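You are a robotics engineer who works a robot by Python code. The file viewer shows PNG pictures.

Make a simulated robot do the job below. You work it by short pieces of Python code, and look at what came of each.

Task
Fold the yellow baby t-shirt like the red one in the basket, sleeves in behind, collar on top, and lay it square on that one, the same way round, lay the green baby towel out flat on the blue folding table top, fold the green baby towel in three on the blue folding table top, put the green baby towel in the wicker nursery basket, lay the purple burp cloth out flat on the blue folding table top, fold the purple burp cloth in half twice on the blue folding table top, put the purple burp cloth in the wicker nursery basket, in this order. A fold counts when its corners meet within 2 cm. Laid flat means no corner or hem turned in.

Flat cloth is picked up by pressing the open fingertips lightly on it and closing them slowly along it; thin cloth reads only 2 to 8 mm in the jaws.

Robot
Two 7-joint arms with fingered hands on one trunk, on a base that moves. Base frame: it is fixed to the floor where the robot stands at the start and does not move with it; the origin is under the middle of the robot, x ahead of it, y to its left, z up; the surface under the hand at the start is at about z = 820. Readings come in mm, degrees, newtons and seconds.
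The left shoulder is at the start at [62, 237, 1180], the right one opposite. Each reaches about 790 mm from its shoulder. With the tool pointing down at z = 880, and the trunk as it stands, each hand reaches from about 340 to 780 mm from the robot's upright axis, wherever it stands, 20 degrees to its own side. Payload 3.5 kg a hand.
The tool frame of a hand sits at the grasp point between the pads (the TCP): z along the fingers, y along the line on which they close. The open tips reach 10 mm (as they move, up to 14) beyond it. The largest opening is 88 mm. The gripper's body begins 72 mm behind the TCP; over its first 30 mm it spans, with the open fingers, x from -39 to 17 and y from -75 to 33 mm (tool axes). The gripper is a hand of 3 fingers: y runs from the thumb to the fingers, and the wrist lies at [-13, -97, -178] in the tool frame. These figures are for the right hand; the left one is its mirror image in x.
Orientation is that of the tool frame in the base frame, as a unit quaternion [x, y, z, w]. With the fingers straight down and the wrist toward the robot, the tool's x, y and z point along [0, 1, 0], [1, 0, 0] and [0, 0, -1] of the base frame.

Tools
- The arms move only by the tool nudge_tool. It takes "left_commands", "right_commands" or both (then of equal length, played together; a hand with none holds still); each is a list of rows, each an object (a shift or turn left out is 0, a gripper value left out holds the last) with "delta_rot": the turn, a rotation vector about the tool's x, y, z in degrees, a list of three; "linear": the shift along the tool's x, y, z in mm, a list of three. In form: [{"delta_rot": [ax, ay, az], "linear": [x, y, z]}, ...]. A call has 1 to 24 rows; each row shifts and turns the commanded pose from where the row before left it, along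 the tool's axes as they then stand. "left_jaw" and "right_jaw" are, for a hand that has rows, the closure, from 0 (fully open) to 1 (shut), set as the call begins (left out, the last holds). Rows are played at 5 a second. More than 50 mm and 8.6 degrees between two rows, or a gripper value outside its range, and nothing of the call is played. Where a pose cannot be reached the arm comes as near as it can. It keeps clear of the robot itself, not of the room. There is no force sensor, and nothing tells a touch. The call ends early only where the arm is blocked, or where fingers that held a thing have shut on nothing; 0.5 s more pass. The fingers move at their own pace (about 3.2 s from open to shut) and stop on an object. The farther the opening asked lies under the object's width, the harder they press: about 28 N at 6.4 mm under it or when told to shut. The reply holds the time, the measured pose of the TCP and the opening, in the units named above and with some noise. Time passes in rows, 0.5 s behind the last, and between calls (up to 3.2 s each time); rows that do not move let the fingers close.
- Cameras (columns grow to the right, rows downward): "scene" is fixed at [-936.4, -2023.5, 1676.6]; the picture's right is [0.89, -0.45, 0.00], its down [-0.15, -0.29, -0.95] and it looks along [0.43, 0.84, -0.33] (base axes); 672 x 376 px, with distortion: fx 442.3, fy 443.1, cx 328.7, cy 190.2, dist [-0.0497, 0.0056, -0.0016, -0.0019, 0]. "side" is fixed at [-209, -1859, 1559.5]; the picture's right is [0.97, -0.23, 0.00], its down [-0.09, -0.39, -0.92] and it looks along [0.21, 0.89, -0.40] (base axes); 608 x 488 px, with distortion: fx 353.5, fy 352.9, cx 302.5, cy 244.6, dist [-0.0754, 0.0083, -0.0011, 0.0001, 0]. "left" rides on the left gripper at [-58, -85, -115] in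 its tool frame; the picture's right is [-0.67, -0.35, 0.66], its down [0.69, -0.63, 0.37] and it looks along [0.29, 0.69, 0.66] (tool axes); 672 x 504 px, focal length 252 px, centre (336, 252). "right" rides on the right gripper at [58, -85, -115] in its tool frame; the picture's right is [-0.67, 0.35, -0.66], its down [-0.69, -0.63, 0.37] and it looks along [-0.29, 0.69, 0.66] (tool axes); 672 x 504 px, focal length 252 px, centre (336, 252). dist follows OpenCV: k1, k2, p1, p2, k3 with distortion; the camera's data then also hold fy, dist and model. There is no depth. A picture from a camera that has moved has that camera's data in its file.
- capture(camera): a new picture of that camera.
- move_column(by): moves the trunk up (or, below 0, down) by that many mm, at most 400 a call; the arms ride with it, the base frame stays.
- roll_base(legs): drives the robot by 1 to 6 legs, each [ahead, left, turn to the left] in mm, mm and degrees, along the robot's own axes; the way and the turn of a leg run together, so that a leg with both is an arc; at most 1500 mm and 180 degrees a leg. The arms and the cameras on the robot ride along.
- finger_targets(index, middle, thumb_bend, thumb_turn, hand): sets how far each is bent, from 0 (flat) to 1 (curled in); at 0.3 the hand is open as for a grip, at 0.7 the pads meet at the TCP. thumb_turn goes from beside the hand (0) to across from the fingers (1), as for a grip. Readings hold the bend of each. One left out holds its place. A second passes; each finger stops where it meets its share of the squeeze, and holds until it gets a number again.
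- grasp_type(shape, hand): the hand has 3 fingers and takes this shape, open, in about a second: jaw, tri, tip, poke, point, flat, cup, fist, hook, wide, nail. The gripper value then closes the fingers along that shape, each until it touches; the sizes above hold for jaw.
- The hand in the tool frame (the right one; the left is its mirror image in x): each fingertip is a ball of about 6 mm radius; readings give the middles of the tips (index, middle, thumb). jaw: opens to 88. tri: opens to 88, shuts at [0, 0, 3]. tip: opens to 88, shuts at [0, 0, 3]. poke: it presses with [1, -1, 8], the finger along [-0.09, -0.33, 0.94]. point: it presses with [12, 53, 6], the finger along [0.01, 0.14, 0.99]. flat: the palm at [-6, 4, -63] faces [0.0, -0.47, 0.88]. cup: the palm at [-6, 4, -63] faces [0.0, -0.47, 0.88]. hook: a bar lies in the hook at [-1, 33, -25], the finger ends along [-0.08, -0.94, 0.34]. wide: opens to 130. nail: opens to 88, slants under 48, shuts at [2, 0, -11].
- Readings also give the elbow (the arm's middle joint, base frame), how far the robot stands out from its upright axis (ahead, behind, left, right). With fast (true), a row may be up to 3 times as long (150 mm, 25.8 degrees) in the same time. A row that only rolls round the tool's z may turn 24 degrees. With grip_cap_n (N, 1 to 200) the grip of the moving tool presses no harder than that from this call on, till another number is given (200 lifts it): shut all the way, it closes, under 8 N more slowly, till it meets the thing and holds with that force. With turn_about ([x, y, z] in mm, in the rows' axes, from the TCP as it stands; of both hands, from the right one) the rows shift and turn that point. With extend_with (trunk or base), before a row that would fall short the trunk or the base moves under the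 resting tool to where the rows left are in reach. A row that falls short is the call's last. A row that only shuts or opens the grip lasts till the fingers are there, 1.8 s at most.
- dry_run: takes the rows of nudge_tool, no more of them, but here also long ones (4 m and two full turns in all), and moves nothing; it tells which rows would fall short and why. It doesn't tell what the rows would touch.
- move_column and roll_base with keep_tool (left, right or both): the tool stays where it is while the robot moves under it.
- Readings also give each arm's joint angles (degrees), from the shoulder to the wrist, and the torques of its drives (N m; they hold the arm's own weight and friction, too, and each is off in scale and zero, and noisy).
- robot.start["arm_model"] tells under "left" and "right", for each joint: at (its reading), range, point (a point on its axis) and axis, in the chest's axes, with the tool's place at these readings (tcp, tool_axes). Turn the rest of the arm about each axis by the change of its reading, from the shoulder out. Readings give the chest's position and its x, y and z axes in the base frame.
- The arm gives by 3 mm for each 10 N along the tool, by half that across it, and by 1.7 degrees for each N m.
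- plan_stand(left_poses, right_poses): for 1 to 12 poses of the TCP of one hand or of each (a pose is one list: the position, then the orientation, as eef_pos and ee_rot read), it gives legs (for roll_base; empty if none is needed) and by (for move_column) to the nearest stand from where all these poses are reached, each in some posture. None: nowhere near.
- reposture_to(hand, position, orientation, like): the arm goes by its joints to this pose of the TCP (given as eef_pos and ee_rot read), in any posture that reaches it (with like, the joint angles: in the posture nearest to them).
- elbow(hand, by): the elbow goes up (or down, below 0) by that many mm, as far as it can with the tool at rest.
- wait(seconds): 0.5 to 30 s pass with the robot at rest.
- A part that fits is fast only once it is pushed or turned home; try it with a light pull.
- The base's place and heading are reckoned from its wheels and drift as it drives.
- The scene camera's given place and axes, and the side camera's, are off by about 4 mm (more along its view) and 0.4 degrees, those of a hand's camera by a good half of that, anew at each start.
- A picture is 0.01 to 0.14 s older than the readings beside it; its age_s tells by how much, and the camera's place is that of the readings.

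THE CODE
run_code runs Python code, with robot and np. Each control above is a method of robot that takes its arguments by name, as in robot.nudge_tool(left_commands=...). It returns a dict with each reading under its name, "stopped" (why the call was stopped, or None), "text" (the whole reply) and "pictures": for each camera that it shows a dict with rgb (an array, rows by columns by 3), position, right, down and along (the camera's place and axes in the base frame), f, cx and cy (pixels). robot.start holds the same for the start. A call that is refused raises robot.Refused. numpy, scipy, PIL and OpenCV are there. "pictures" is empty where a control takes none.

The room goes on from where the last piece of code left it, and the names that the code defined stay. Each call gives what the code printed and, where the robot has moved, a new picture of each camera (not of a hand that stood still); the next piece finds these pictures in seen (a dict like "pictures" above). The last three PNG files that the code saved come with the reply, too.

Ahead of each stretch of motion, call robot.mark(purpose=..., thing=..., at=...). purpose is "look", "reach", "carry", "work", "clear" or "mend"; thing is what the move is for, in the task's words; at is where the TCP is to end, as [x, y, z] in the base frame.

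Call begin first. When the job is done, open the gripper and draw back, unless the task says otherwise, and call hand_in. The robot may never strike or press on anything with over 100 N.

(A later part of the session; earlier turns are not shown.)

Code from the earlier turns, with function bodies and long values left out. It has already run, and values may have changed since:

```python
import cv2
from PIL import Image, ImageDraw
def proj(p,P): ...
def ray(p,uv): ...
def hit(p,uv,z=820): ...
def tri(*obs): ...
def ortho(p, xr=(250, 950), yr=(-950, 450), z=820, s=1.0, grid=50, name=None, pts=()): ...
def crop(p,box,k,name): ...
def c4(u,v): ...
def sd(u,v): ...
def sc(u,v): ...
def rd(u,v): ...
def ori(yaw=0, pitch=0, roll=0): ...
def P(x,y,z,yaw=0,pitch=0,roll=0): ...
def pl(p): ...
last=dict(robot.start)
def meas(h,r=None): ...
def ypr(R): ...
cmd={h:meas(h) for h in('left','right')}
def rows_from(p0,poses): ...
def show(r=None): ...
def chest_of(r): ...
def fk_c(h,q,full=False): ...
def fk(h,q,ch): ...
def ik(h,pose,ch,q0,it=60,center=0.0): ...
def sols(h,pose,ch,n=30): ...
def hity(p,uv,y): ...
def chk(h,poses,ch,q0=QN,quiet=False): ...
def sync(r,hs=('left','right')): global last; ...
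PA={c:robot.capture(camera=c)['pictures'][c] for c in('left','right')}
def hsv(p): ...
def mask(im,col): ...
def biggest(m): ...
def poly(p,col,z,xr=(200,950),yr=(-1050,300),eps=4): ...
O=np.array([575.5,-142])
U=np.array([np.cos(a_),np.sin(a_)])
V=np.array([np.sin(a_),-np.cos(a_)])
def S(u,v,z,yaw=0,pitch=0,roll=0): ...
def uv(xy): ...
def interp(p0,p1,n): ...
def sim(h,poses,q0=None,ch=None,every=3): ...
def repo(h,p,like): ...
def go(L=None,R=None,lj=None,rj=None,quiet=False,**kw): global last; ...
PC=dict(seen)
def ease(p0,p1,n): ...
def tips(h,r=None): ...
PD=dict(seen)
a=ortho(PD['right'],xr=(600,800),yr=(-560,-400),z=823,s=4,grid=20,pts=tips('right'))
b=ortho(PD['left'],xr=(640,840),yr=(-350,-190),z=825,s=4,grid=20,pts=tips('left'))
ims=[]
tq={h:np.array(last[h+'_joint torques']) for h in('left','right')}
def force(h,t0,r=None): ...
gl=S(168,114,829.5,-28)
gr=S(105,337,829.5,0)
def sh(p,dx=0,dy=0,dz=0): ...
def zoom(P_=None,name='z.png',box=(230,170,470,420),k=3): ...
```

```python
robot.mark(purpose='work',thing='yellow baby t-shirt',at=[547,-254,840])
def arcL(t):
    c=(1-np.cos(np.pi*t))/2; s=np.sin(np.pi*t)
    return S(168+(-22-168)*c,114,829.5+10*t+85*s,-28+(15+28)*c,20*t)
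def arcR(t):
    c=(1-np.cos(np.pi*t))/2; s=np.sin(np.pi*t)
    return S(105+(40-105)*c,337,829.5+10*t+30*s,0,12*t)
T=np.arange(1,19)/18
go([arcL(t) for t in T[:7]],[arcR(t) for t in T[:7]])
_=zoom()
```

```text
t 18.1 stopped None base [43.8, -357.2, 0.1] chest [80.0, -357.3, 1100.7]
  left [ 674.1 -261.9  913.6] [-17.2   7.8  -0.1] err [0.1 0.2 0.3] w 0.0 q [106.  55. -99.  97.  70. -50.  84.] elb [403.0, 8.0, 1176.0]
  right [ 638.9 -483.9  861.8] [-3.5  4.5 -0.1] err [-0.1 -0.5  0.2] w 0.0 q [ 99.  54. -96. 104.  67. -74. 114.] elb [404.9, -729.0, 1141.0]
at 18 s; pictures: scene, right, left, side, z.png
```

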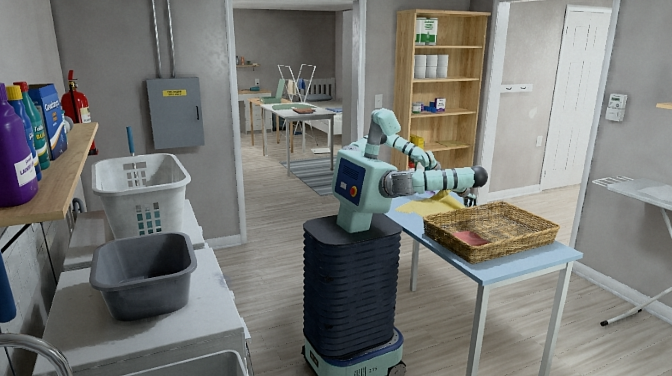

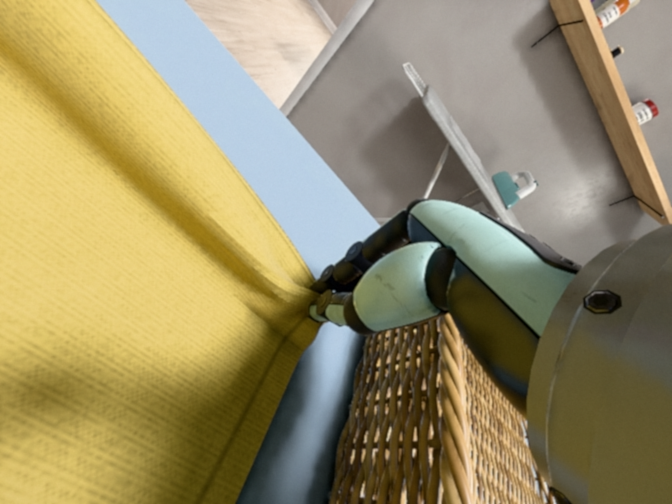

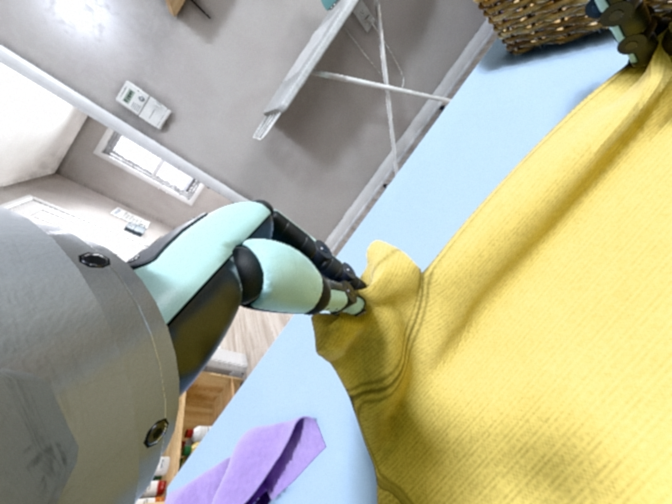

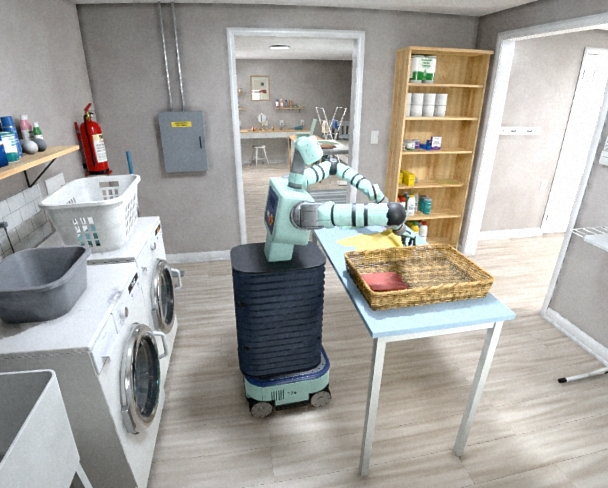

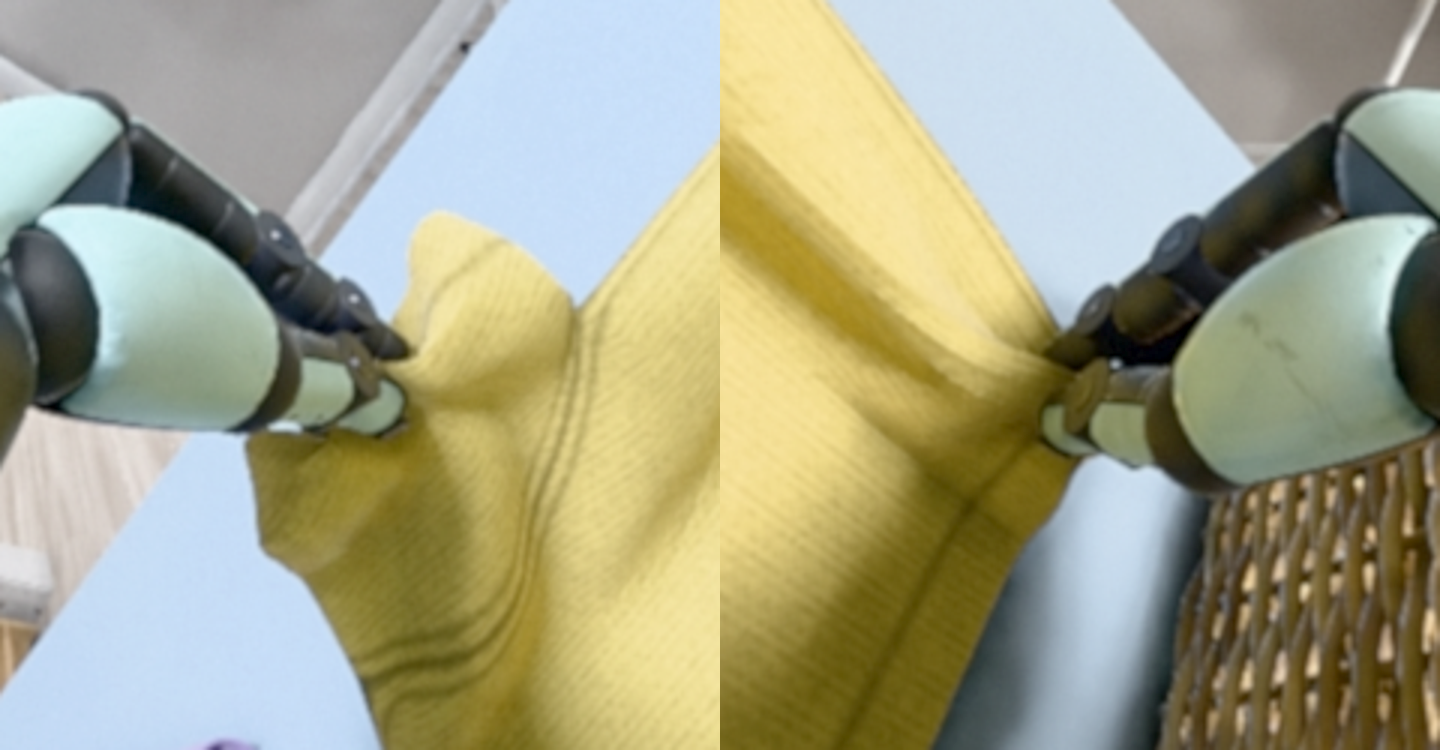

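```python
t0=T[6]
def arcL2(t):
    c=(1-np.cos(np.pi*t))/2; s=np.sin(np.pi*t); w=(t-t0)/(1-t0)
    return S(168+(-22-168)*c,114,829.5+10*t+85*s+3*w,-28+(15+28)*c-5*w,20*t+15*w)
def arcR2(t):
    c=(1-np.cos(np.pi*t))/2; s=np.sin(np.pi*t); w=(t-t0)/(1-t0)
    return S(105+(40-105)*c,337,829.5+10*t+30*s+3*w,0,12*t+10*w)
sim('left',[arcL2(t) for t in T[7:]],every=4); sim('right',[arcR2(t) for t in T[7:]],every=6)
go([arcL2(t) for t in T[7:]],[arcR2(t) for t in T[7:]])
PE=zoom()
```

```text
left [ 609.2 -258.2  916.6] [-4.4 17.7 -0. ] q [104.  57. -98. 119.  54. -80. 126.] e 0 a 0 elb [ 400.   22. 1168.]
   left [ 559.5 -255.2  882.5] [ 5.1 27.6  0. ] q [  97.   49. -102.  128.   54. -115.  158.] e 0 a 0 elb [ 418.   -1. 1123.]
   left [ 546.8 -254.5  842.5] [ 6.6 35.  -0. ] q [  89.   43. -105.  126.   48. -130.  170.] e 0 a 0 elb [ 421.  -16. 1069.]
   right [ 607.  -481.5  861.3] [-3.4 14.1 -0. ] q [ 96.  55. -97. 116.  54. -85. 131.] e 0 a 0 elb [ 402. -739. 1130.]
   right [ 595.4 -480.8  842.5] [-3.4 22.   0. ] q [ 91.  53. -99. 119.  43. -94. 141.] e 0 a 0 elb [ 404. -738. 1102.]
t 24.7 stopped None base [43.8, -357.2, 0.1] chest [79.5, -357.3, 1100.1]
  left [ 547.  -254.   842.3] [ 6.4 34.7  0.1] err [ 0.2  0.5 -0.2] w 0.0 q [  78.   45.  -94.  127.   41. -129.  158.] elb [400.0, 8.0, 1028.0]
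  right [ 595.2 -480.9  842.8] [-3.3 21.7 -0.4] err [-0.2 -0.1  0.3] w 0.0 q [  92.   53. -100.  120.   44.  -94.  142.] elb [403.0, -738.0, 1105.0]
at 25 s; pictures: scene, right, left, side, z.png
```

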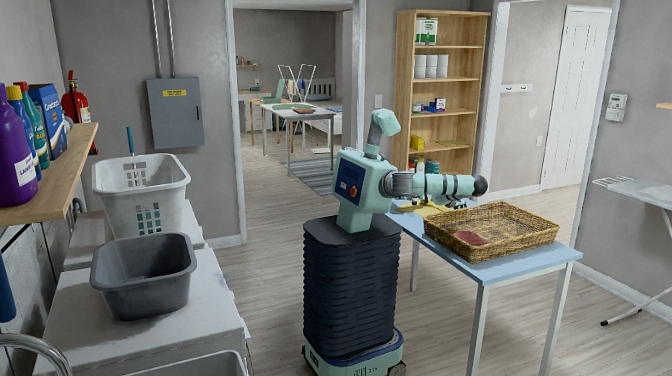

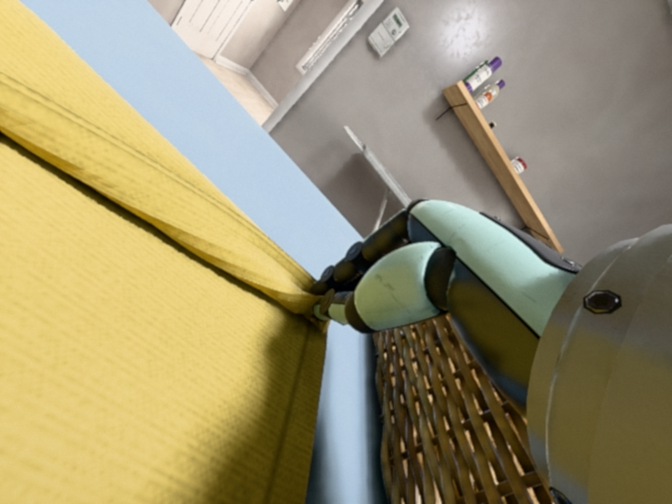

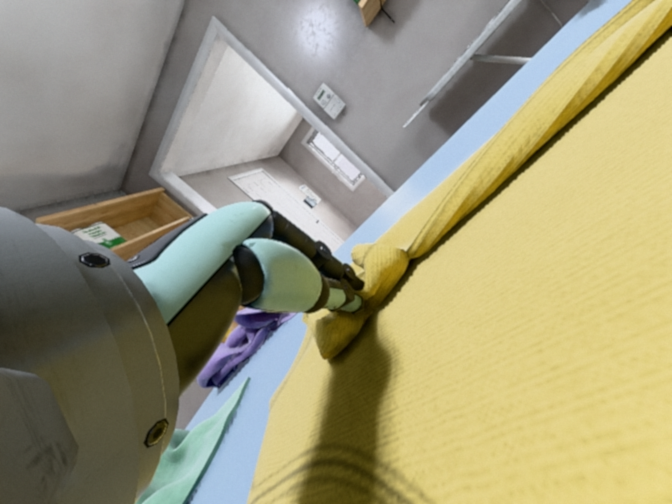

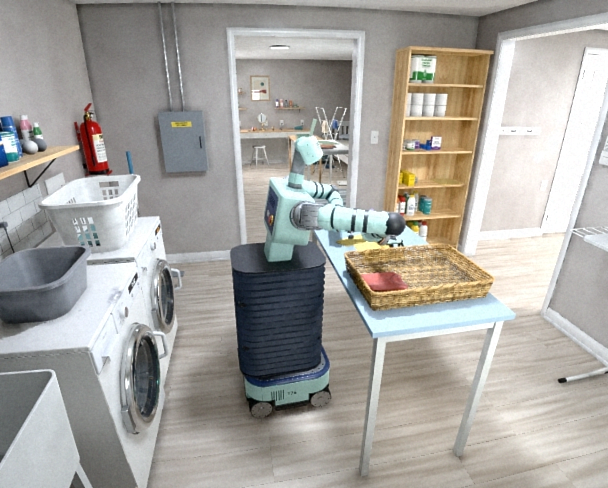

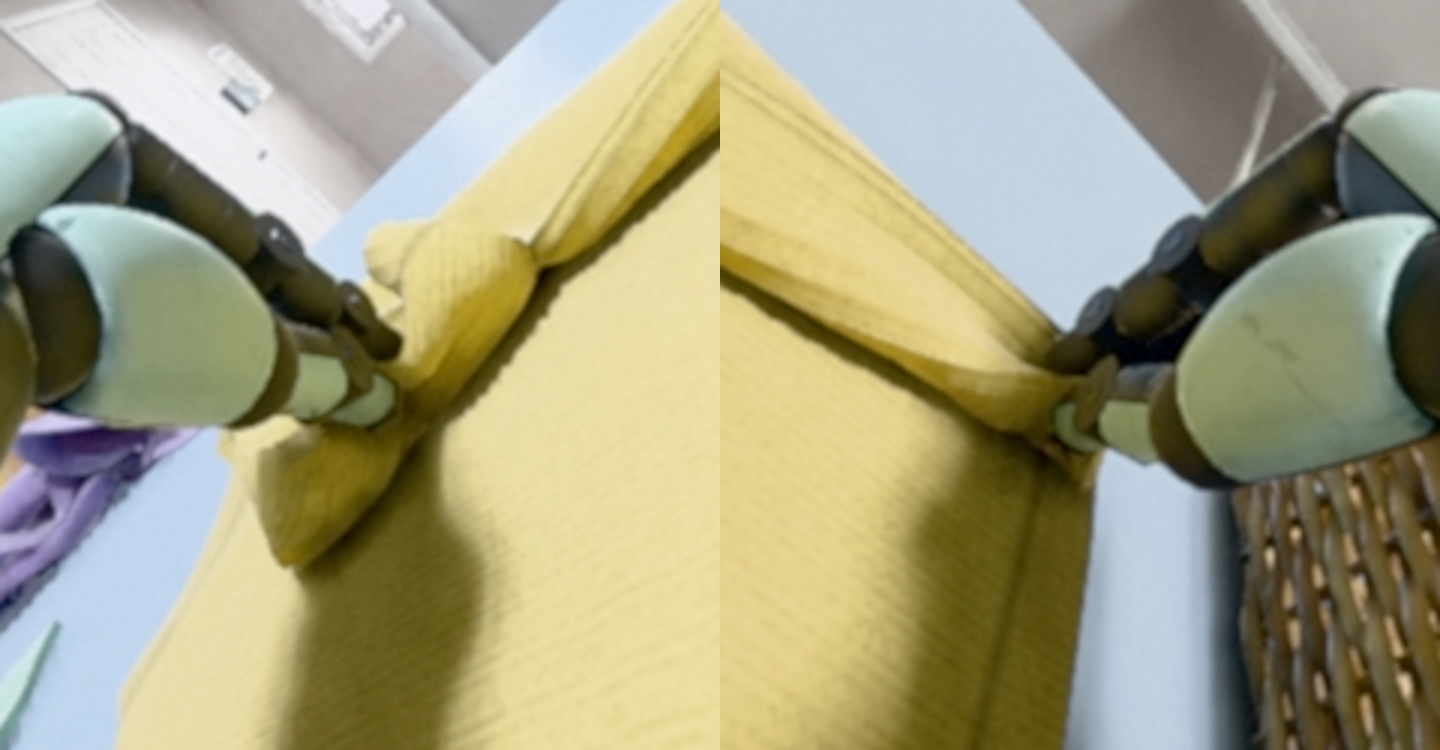

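```python
def sline(u): return [np.r_[O+u*U+v*V,0] for v in range(0,360,12)]
gd=sline(74)+sline(-74)+sline(0)
a=ortho(PE['left'],xr=(440,740),yr=(-540,-100),z=828,s=2.2,grid=20,pts=gd)
b=ortho(PE['right'],xr=(440,740),yr=(-540,-100),z=828,s=2.2,grid=20,pts=gd)
Image.fromarray(np.vstack([a,b])).save('o.png')
crop(seen['side'],(320,200,440,270),8,'side.png')
```

```text
at 25 s; pictures: o.png, side.png
```

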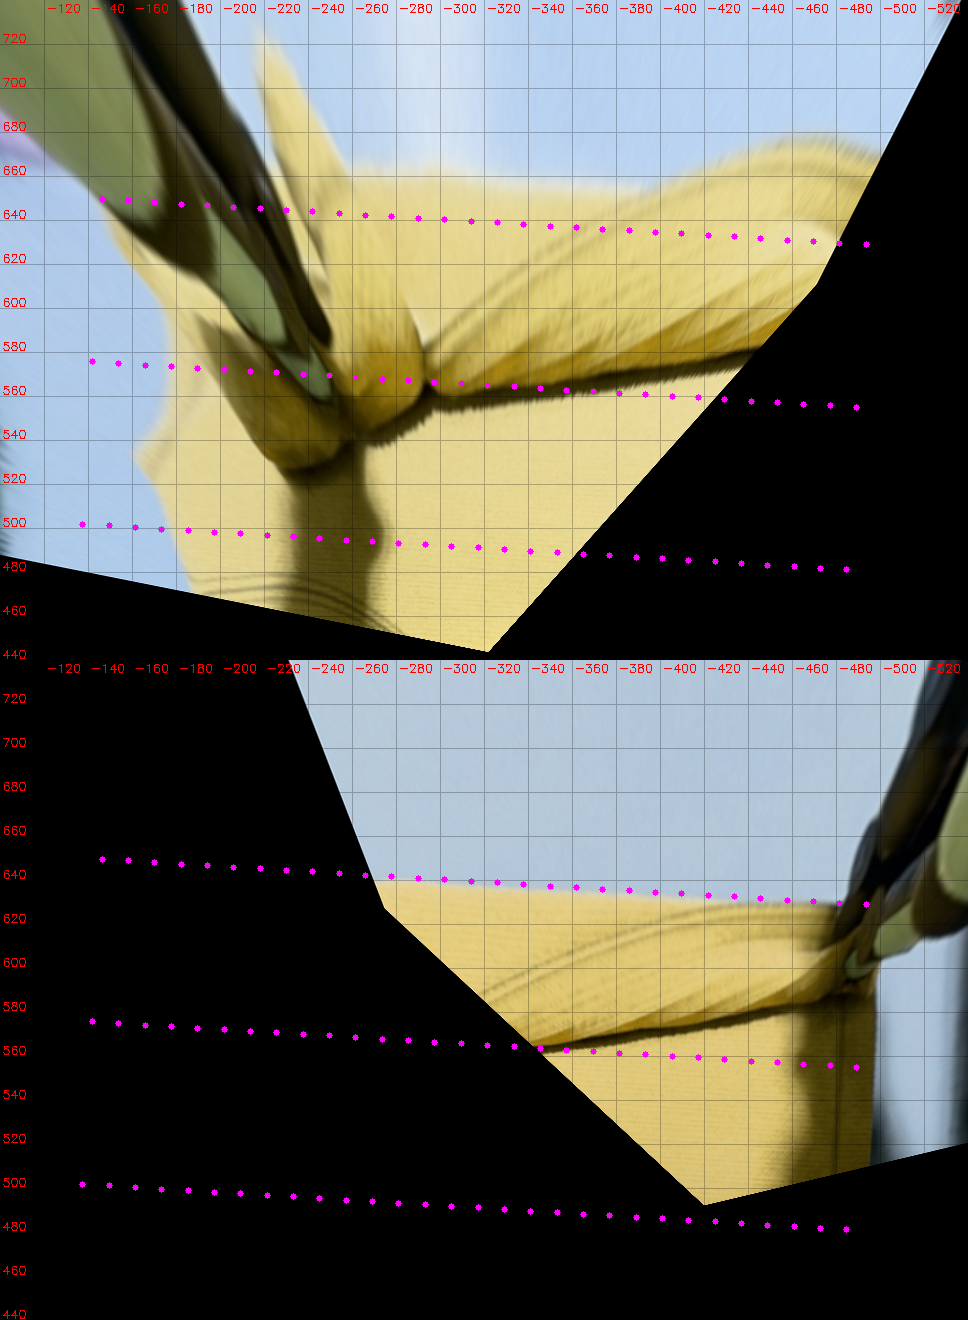

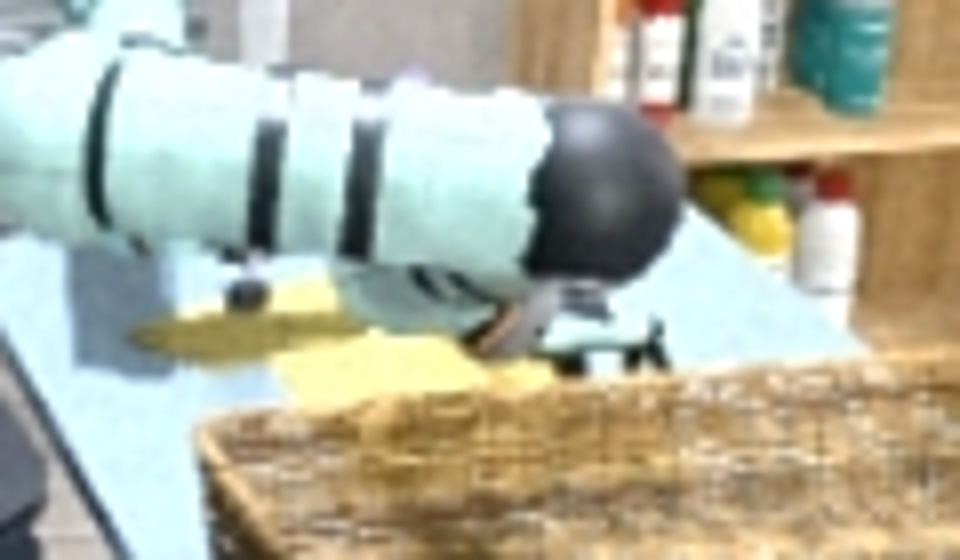

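```python
robot.mark(purpose='clear',thing='yellow baby t-shirt',at=[500,-250,930])
l0,r0=cmd['left'],cmd['right']
L=[l0,sh(l0,-1,0,1),sh(l0,-3,0,4),sh(l0,-6,0,8),sh(l0,-10,0,14)]; Rr=[r0,sh(r0,-1,0,1),sh(r0,-3,0,3),sh(r0,-6,0,6),sh(r0,-10,0,11)]
L+=ease(L[-1],S(-75,110,950,-10,5),8); Rr+=ease(Rr[-1],S(-60,337,940,0,0),8)
go(L,Rr,lj=0.62,rj=0.62)
PE=dict((c,robot.capture(camera=c)['pictures'][c]) for c in('left','right'))
a=ortho(PE['left'],xr=(440,740),yr=(-540,-100),z=826,s=2.2,grid=20,pts=gd)
b=ortho(PE['right'],xr=(440,740),yr=(-540,-100),z=826,s=2.2,grid=20,pts=gd)
Image.fromarray(np.vstack([a,b])).save('o.png')
```

```text
t 28.4 stopped None base [43.8, -357.2, 0.1] chest [78.8, -357.2, 1101.0]
  left [ 494.6 -247.6  950.3] [-13.2   4.8   0.3] err [ 0.5 -0.2  0.3] w 33.8 q [ 91.  67. -71. 138.  81. -95. 113.] elb [364.0, 75.0, 1142.0]
  right [ 495.5 -474.7  940.7] [-3.1 -0.2 -0.1] err [-0.1  0.1  0.7] w 34.5 q [109.  64. -90. 135.  89. -96. 133.] elb [375.0, -758.0, 1199.0]
at 28 s; pictures: scene, right, left, side, o.png
```

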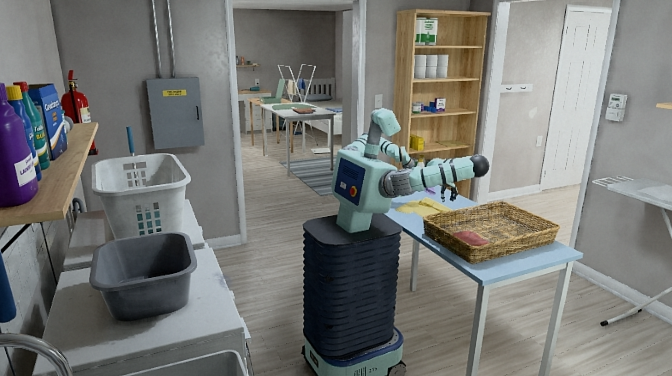

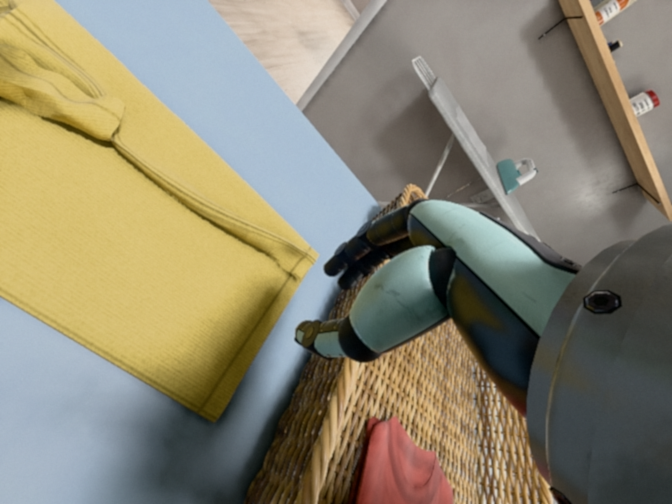

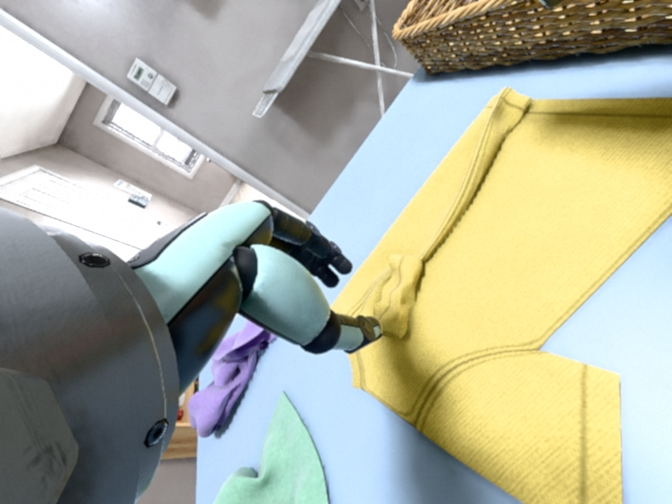

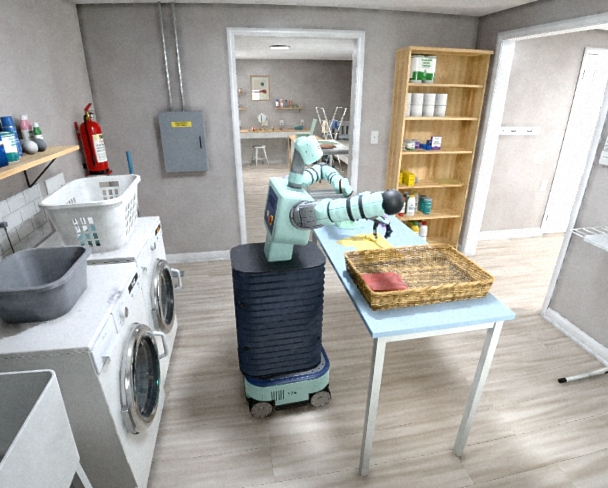

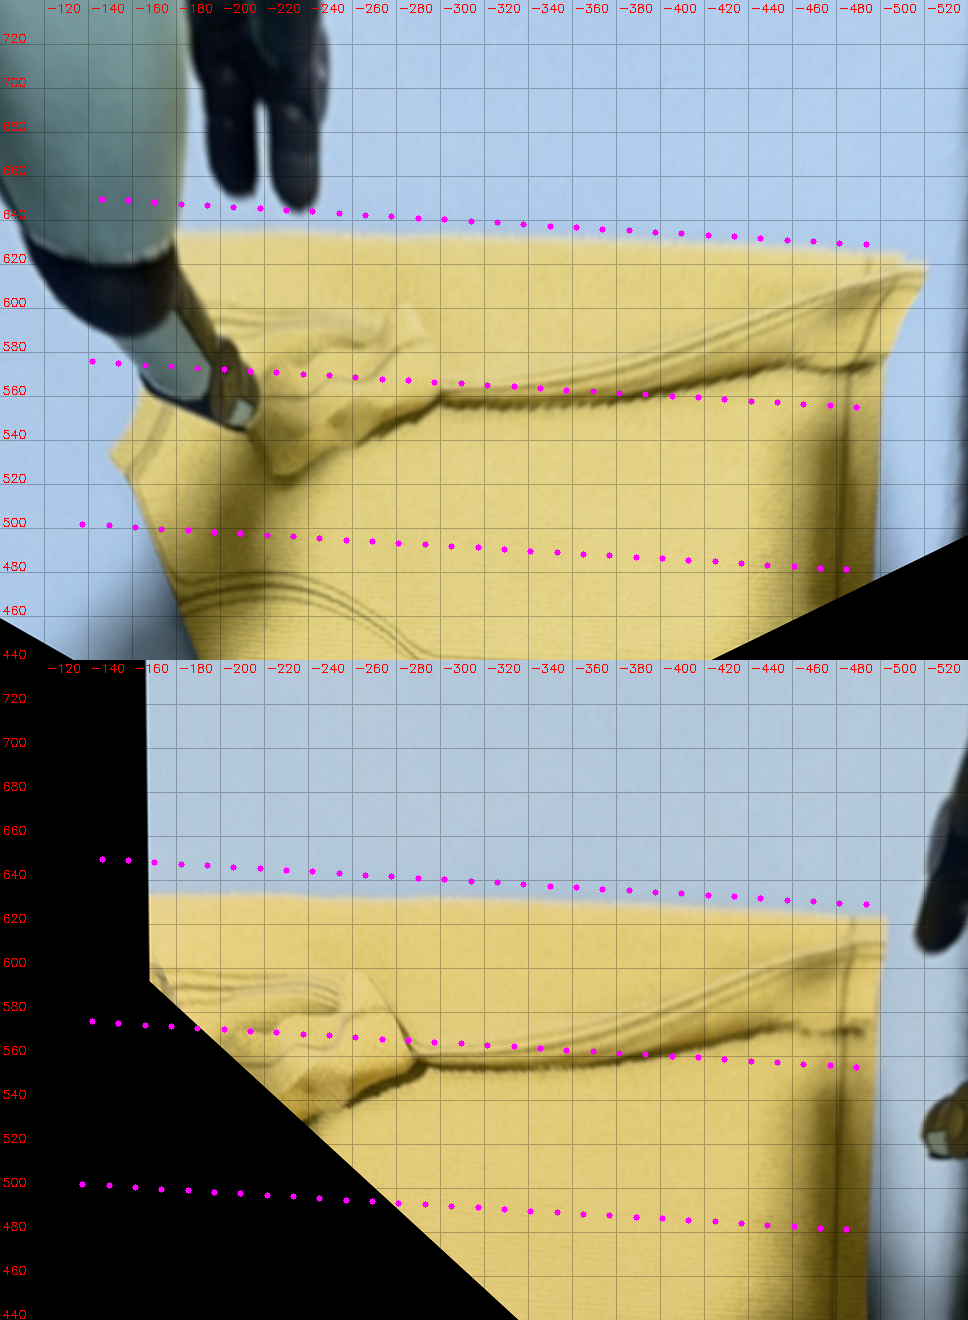

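```python
a=ortho(PE['left'],xr=(330,680),yr=(-540,-100),z=823,s=2.2,grid=20,pts=gd)
b=ortho(PE['right'],xr=(330,680),yr=(-540,-100),z=823,s=2.2,grid=20,pts=gd)
Image.fromarray(np.hstack([a,b])).save('o.png')
crop(PE['right'],(0,0,340,310),4,'r.png'); crop(PE['left'],(320,70,640,440),4,'l.png')
```

```text
at 28 s; pictures: o.png, r.png, l.png
```

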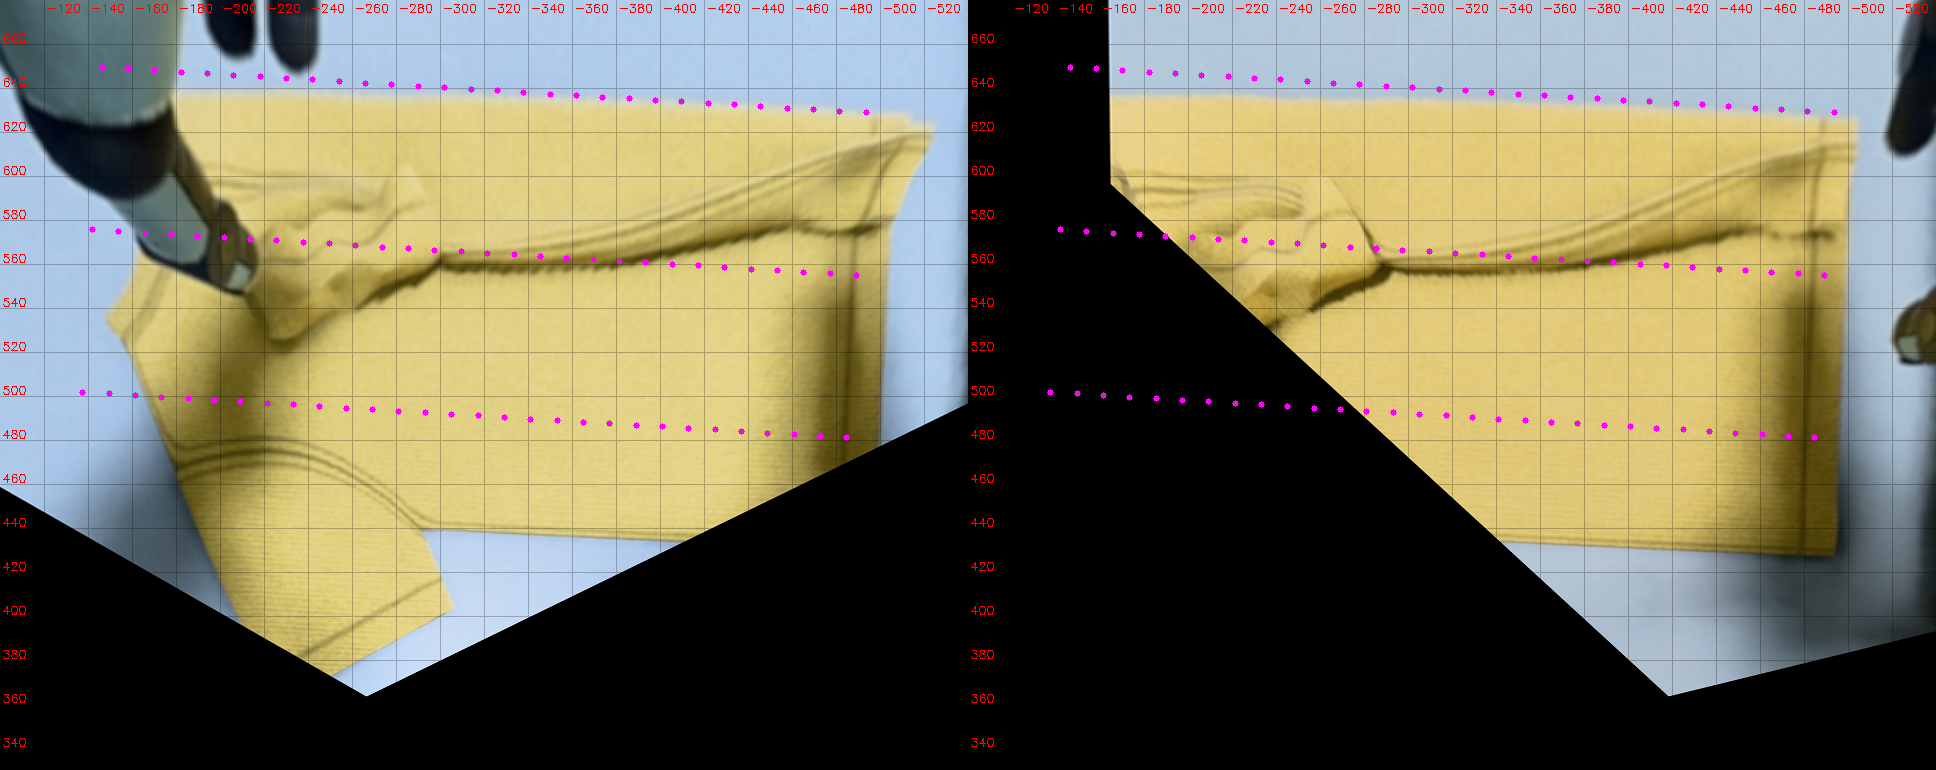

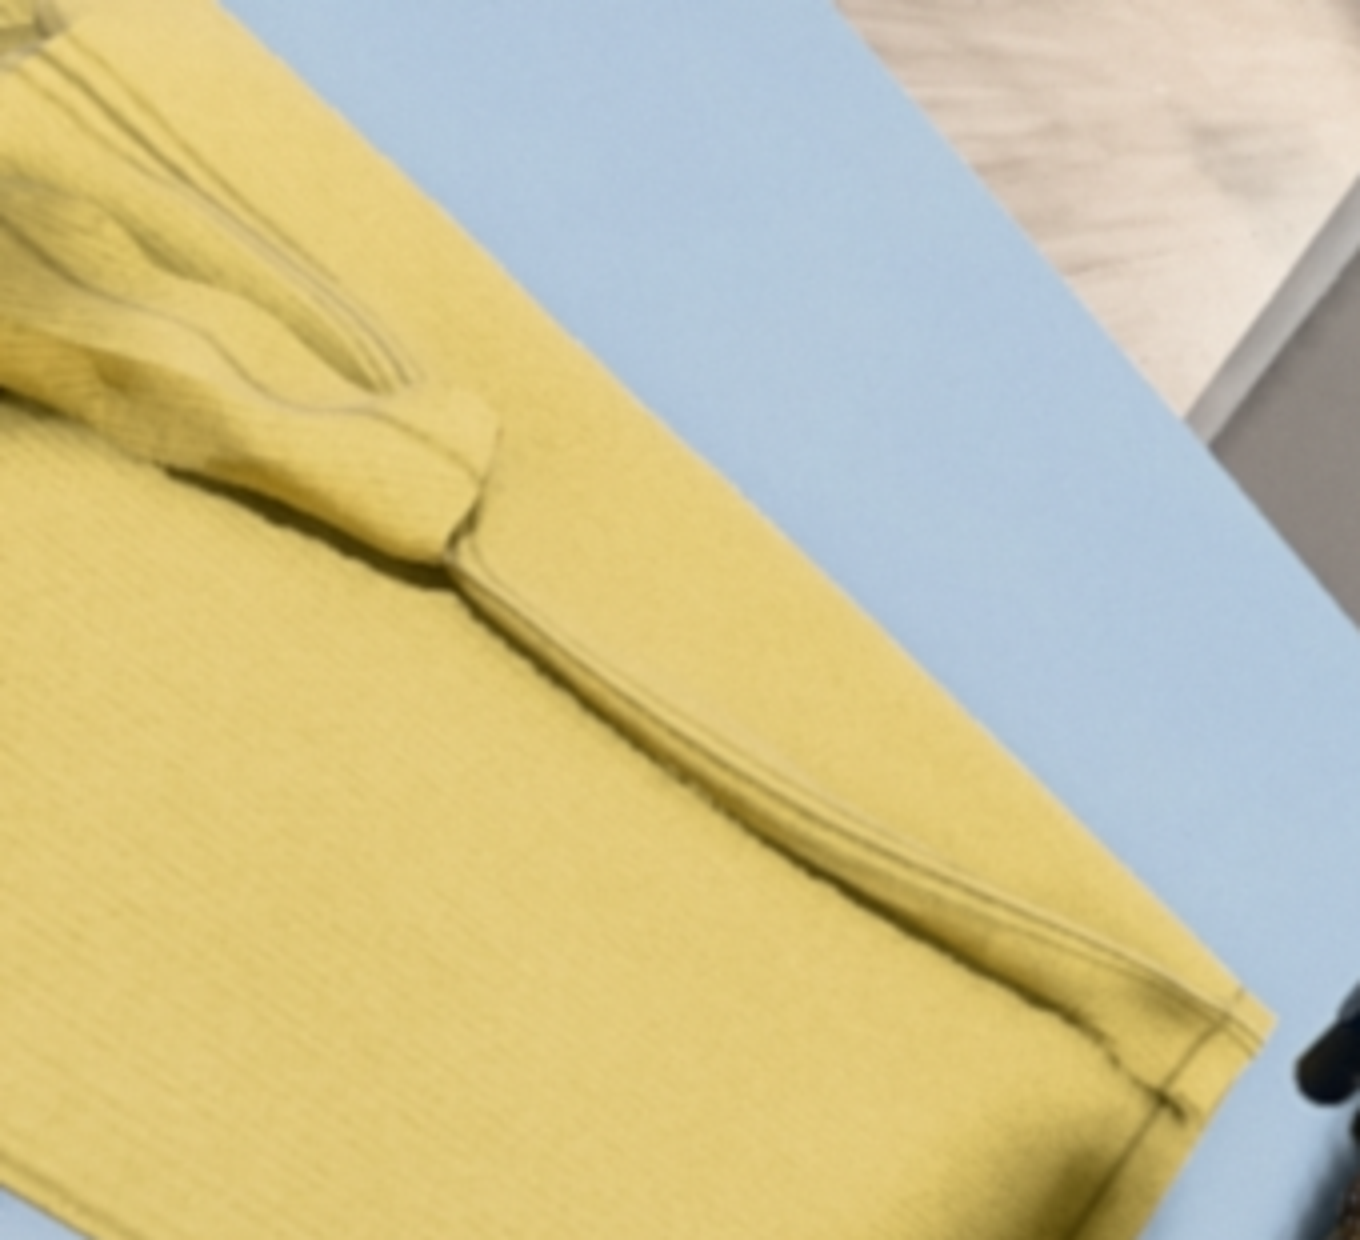

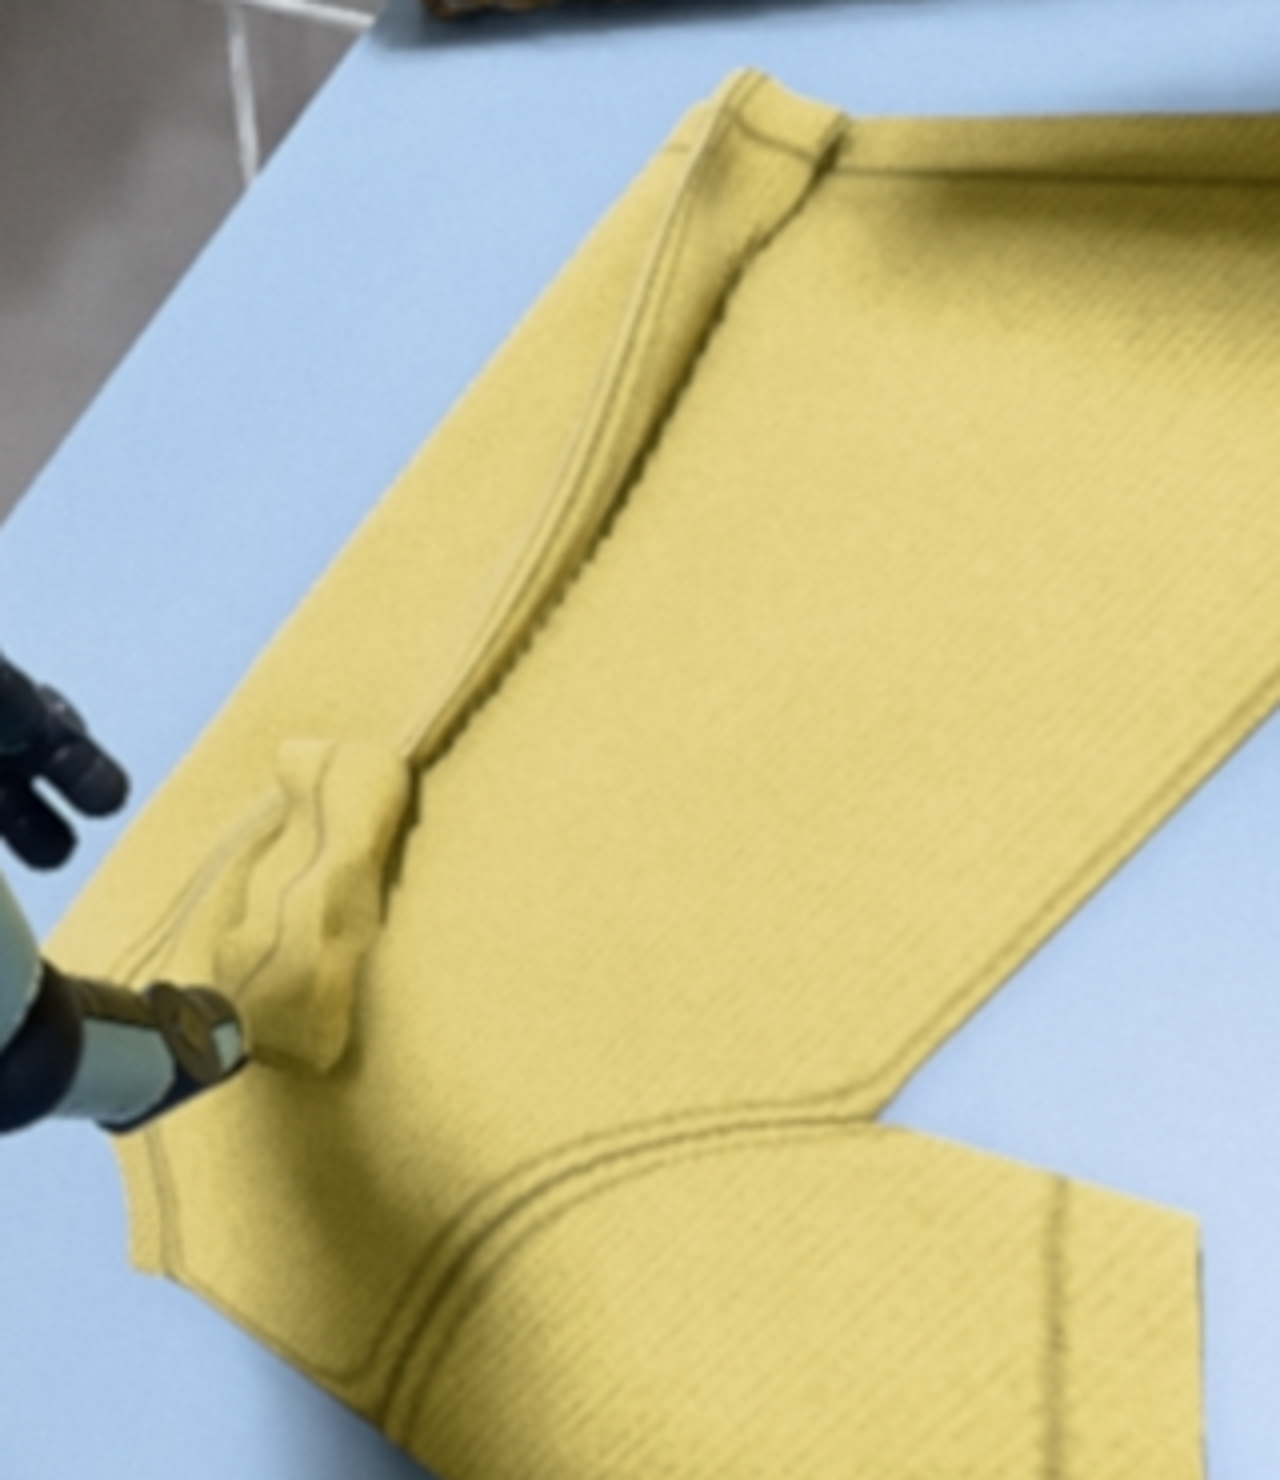

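```python
def fix(p,h):
    q=dict(p)
    if h=='left': q['position']=p['position']-2.5*p['right']+1.0*p['down']
    return q
def cap(): return {c:fix(robot.capture(camera=c)['pictures'][c],c) for c in('left','right')}
PE=cap()
l4=lambda u,v:(320+u/4-.5,70+v/4-.5); r4=lambda u,v:(u/4-.5,v/4-.5)
for n,a,b in[('seam at hem',(750,70),(1265,1045)),('seam/hemline',(733,112),(1222,1022)),('apex at hem',(850,118),(1193,1122)),('apex/hemline',(822,162),(1160,1100)),('fold at hem',(700,103),(1278,1018)),('armpit',(412,760),(452,550)),('cuff low',(280,742),(497,412)),('cuffline',(333,745),(490,475))]:
    print(n,tri((PE['left'],l4(*a)),(PE['right'],r4(*b))))
# rim: outer/top edge from two right-camera views
for z in(900,908):
    print(z,[hit(PA['right'],proj(PA['right'],[x,y,820]),z) for x,y in((450,-491),(600,-496),(800,-501))])
    print(z,[hit(fix(PA['left'],'left'),proj(PA['left'],[x,y,820]),z) for x,y in((600,-593),(750,-598))])
a=ortho(PE['right'],xr=(280,850),yr=(-640,-460),z=905,s=2,grid=20); b=ortho(PA['right'],xr=(280,850),yr=(-640,-460),z=905,s=2,grid=20); c=ortho(fix(PA['left'],'left'),xr=(280,850),yr=(-640,-460),z=905,s=2,grid=20)
Image.fromarray(np.hstack([a,b,c])).save('o.png')
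```

```text
seam at hem (array([ 590.9, -492.9,  851.4]), [0.9, 0.9])
seam/hemline (array([ 584.6, -477.9,  853.8]), [0.8, 0.8])
apex at hem (array([ 567.7, -491.2,  835.5]), [1.7, 1.7])
apex/hemline (array([ 568.2, -480.8,  832.9]), [1.9, 1.9])
fold at hem (array([ 613.8, -498.1,  837.1]), [0.2, 0.2])
armpit (array([ 550. , -297.6,  844.7]), [0.7, 0.7])
cuff low (array([ 576.6, -282.3,  855.5]), [1.2, 1.2])
cuffline (array([ 567.2, -289.6,  849.7]), [0.5, 0.5])
900 [array([ 433. , -528.9,  900. ]), array([ 555.5, -533. ,  900. ]), array([ 718.8, -537.1,  900. ])]
900 [array([ 580.6, -541.4,  900. ]), array([ 700.2, -545.3,  900. ])]
908 [array([ 431.3, -532.7,  908. ]), array([ 551. , -536.7,  908. ]), array([ 710.7, -540.7,  908. ])]
908 [array([ 578.6, -536.3,  908. ]), array([ 695.1, -540.2,  908. ])]
at 28 s; pictures: o.png
```

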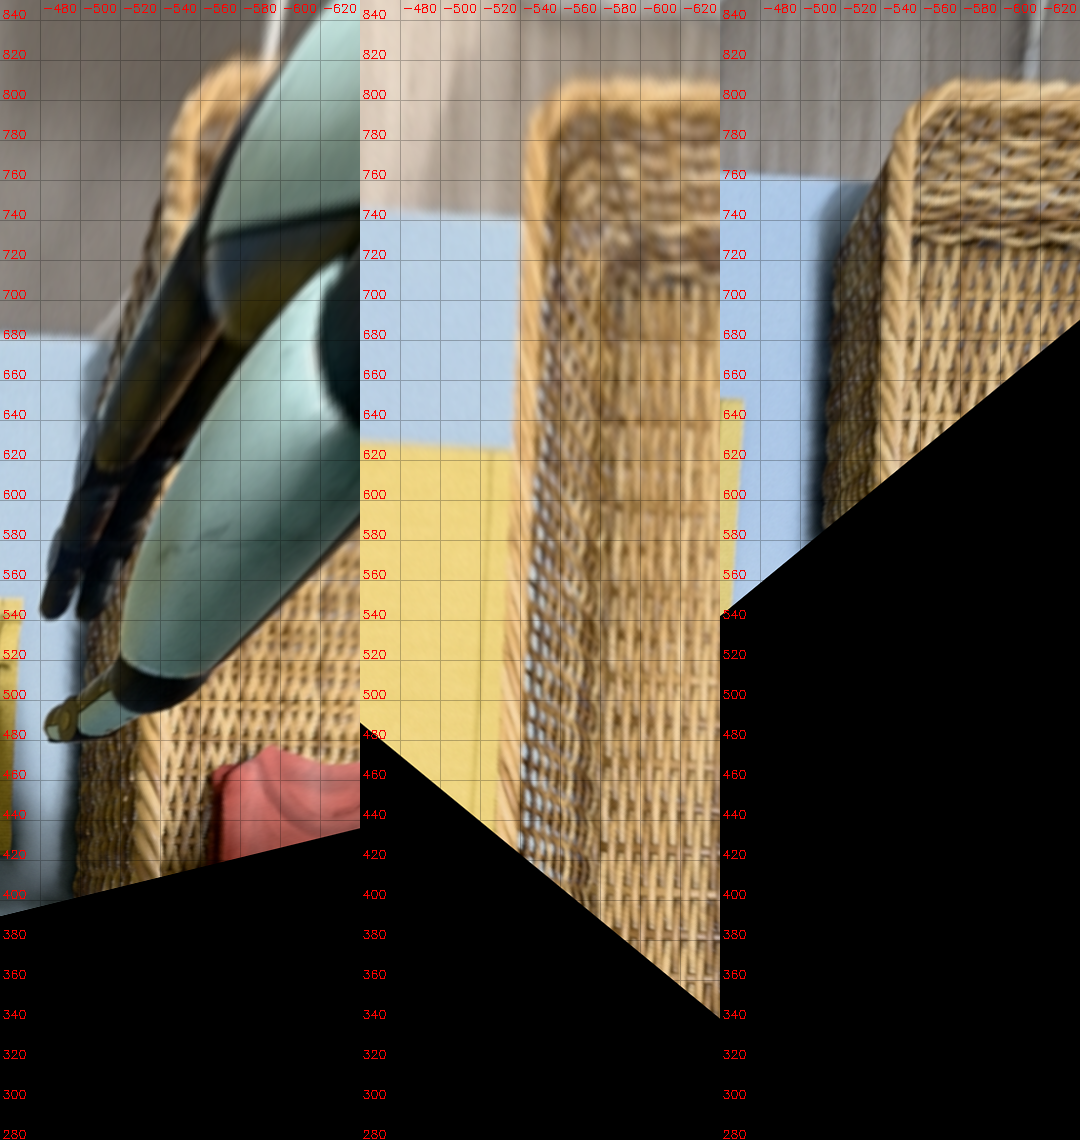

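```python
import matplotlib; matplotlib.use('Agg'); import matplotlib.pyplot as plt
```

```text
Traceback (most recent call last):
  File "code22", line 2, in <module>
    import matplotlib; matplotlib.use('Agg'); import matplotlib.pyplot as plt
    ^^^^^^^^^^^^^^^^^
ModuleNotFoundError: No module named 'matplotlib'
at 28 s; pictures: none, as the robot has not moved
```

```python
def enh(im,g=1.0):
    a=im.astype(np.float32); b=cv2.GaussianBlur(a,(0,0),12); return np.clip(b+(a-b)*2.5,0,255).astype(np.uint8)
rows=[]
for z in(835,843,851):
    a=ortho(PE['left'],xr=(500,640),yr=(-320,-150),z=z,s=3.4,grid=0); b=ortho(PE['right'],xr=(500,640),yr=(-320,-150),z=z,s=3.4,grid=0)
    o=[]
    for im in(a,b):
        im=enh(im)
        for x in range(500,640,20): cv2.putText(im,str(x),(2,int((640-x)*3.4)),0,0.4,(255,0,0),1); cv2.line(im,(0,int((640-x)*3.4)),(600,int((640-x)*3.4)),(120,120,120),1)
        for y in range(-320,-150,20): cv2.putText(im,str(y),(int((-150-y)*3.4),12),0,0.4,(255,0,0),1); cv2.line(im,(int((-150-y)*3.4),0),(int((-150-y)*3.4),600),(120,120,120),1)
        o.append(im)
    rows.append(np.vstack(o))
Image.fromarray(np.hstack(rows)).save('o.png')
print(PE['left']['position'],PE['right']['position'])
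```

```text
[ 389.9 -280.7 1058.1] [ 413.7 -411.4 1055.3]
at 28 s; pictures: o.png
```

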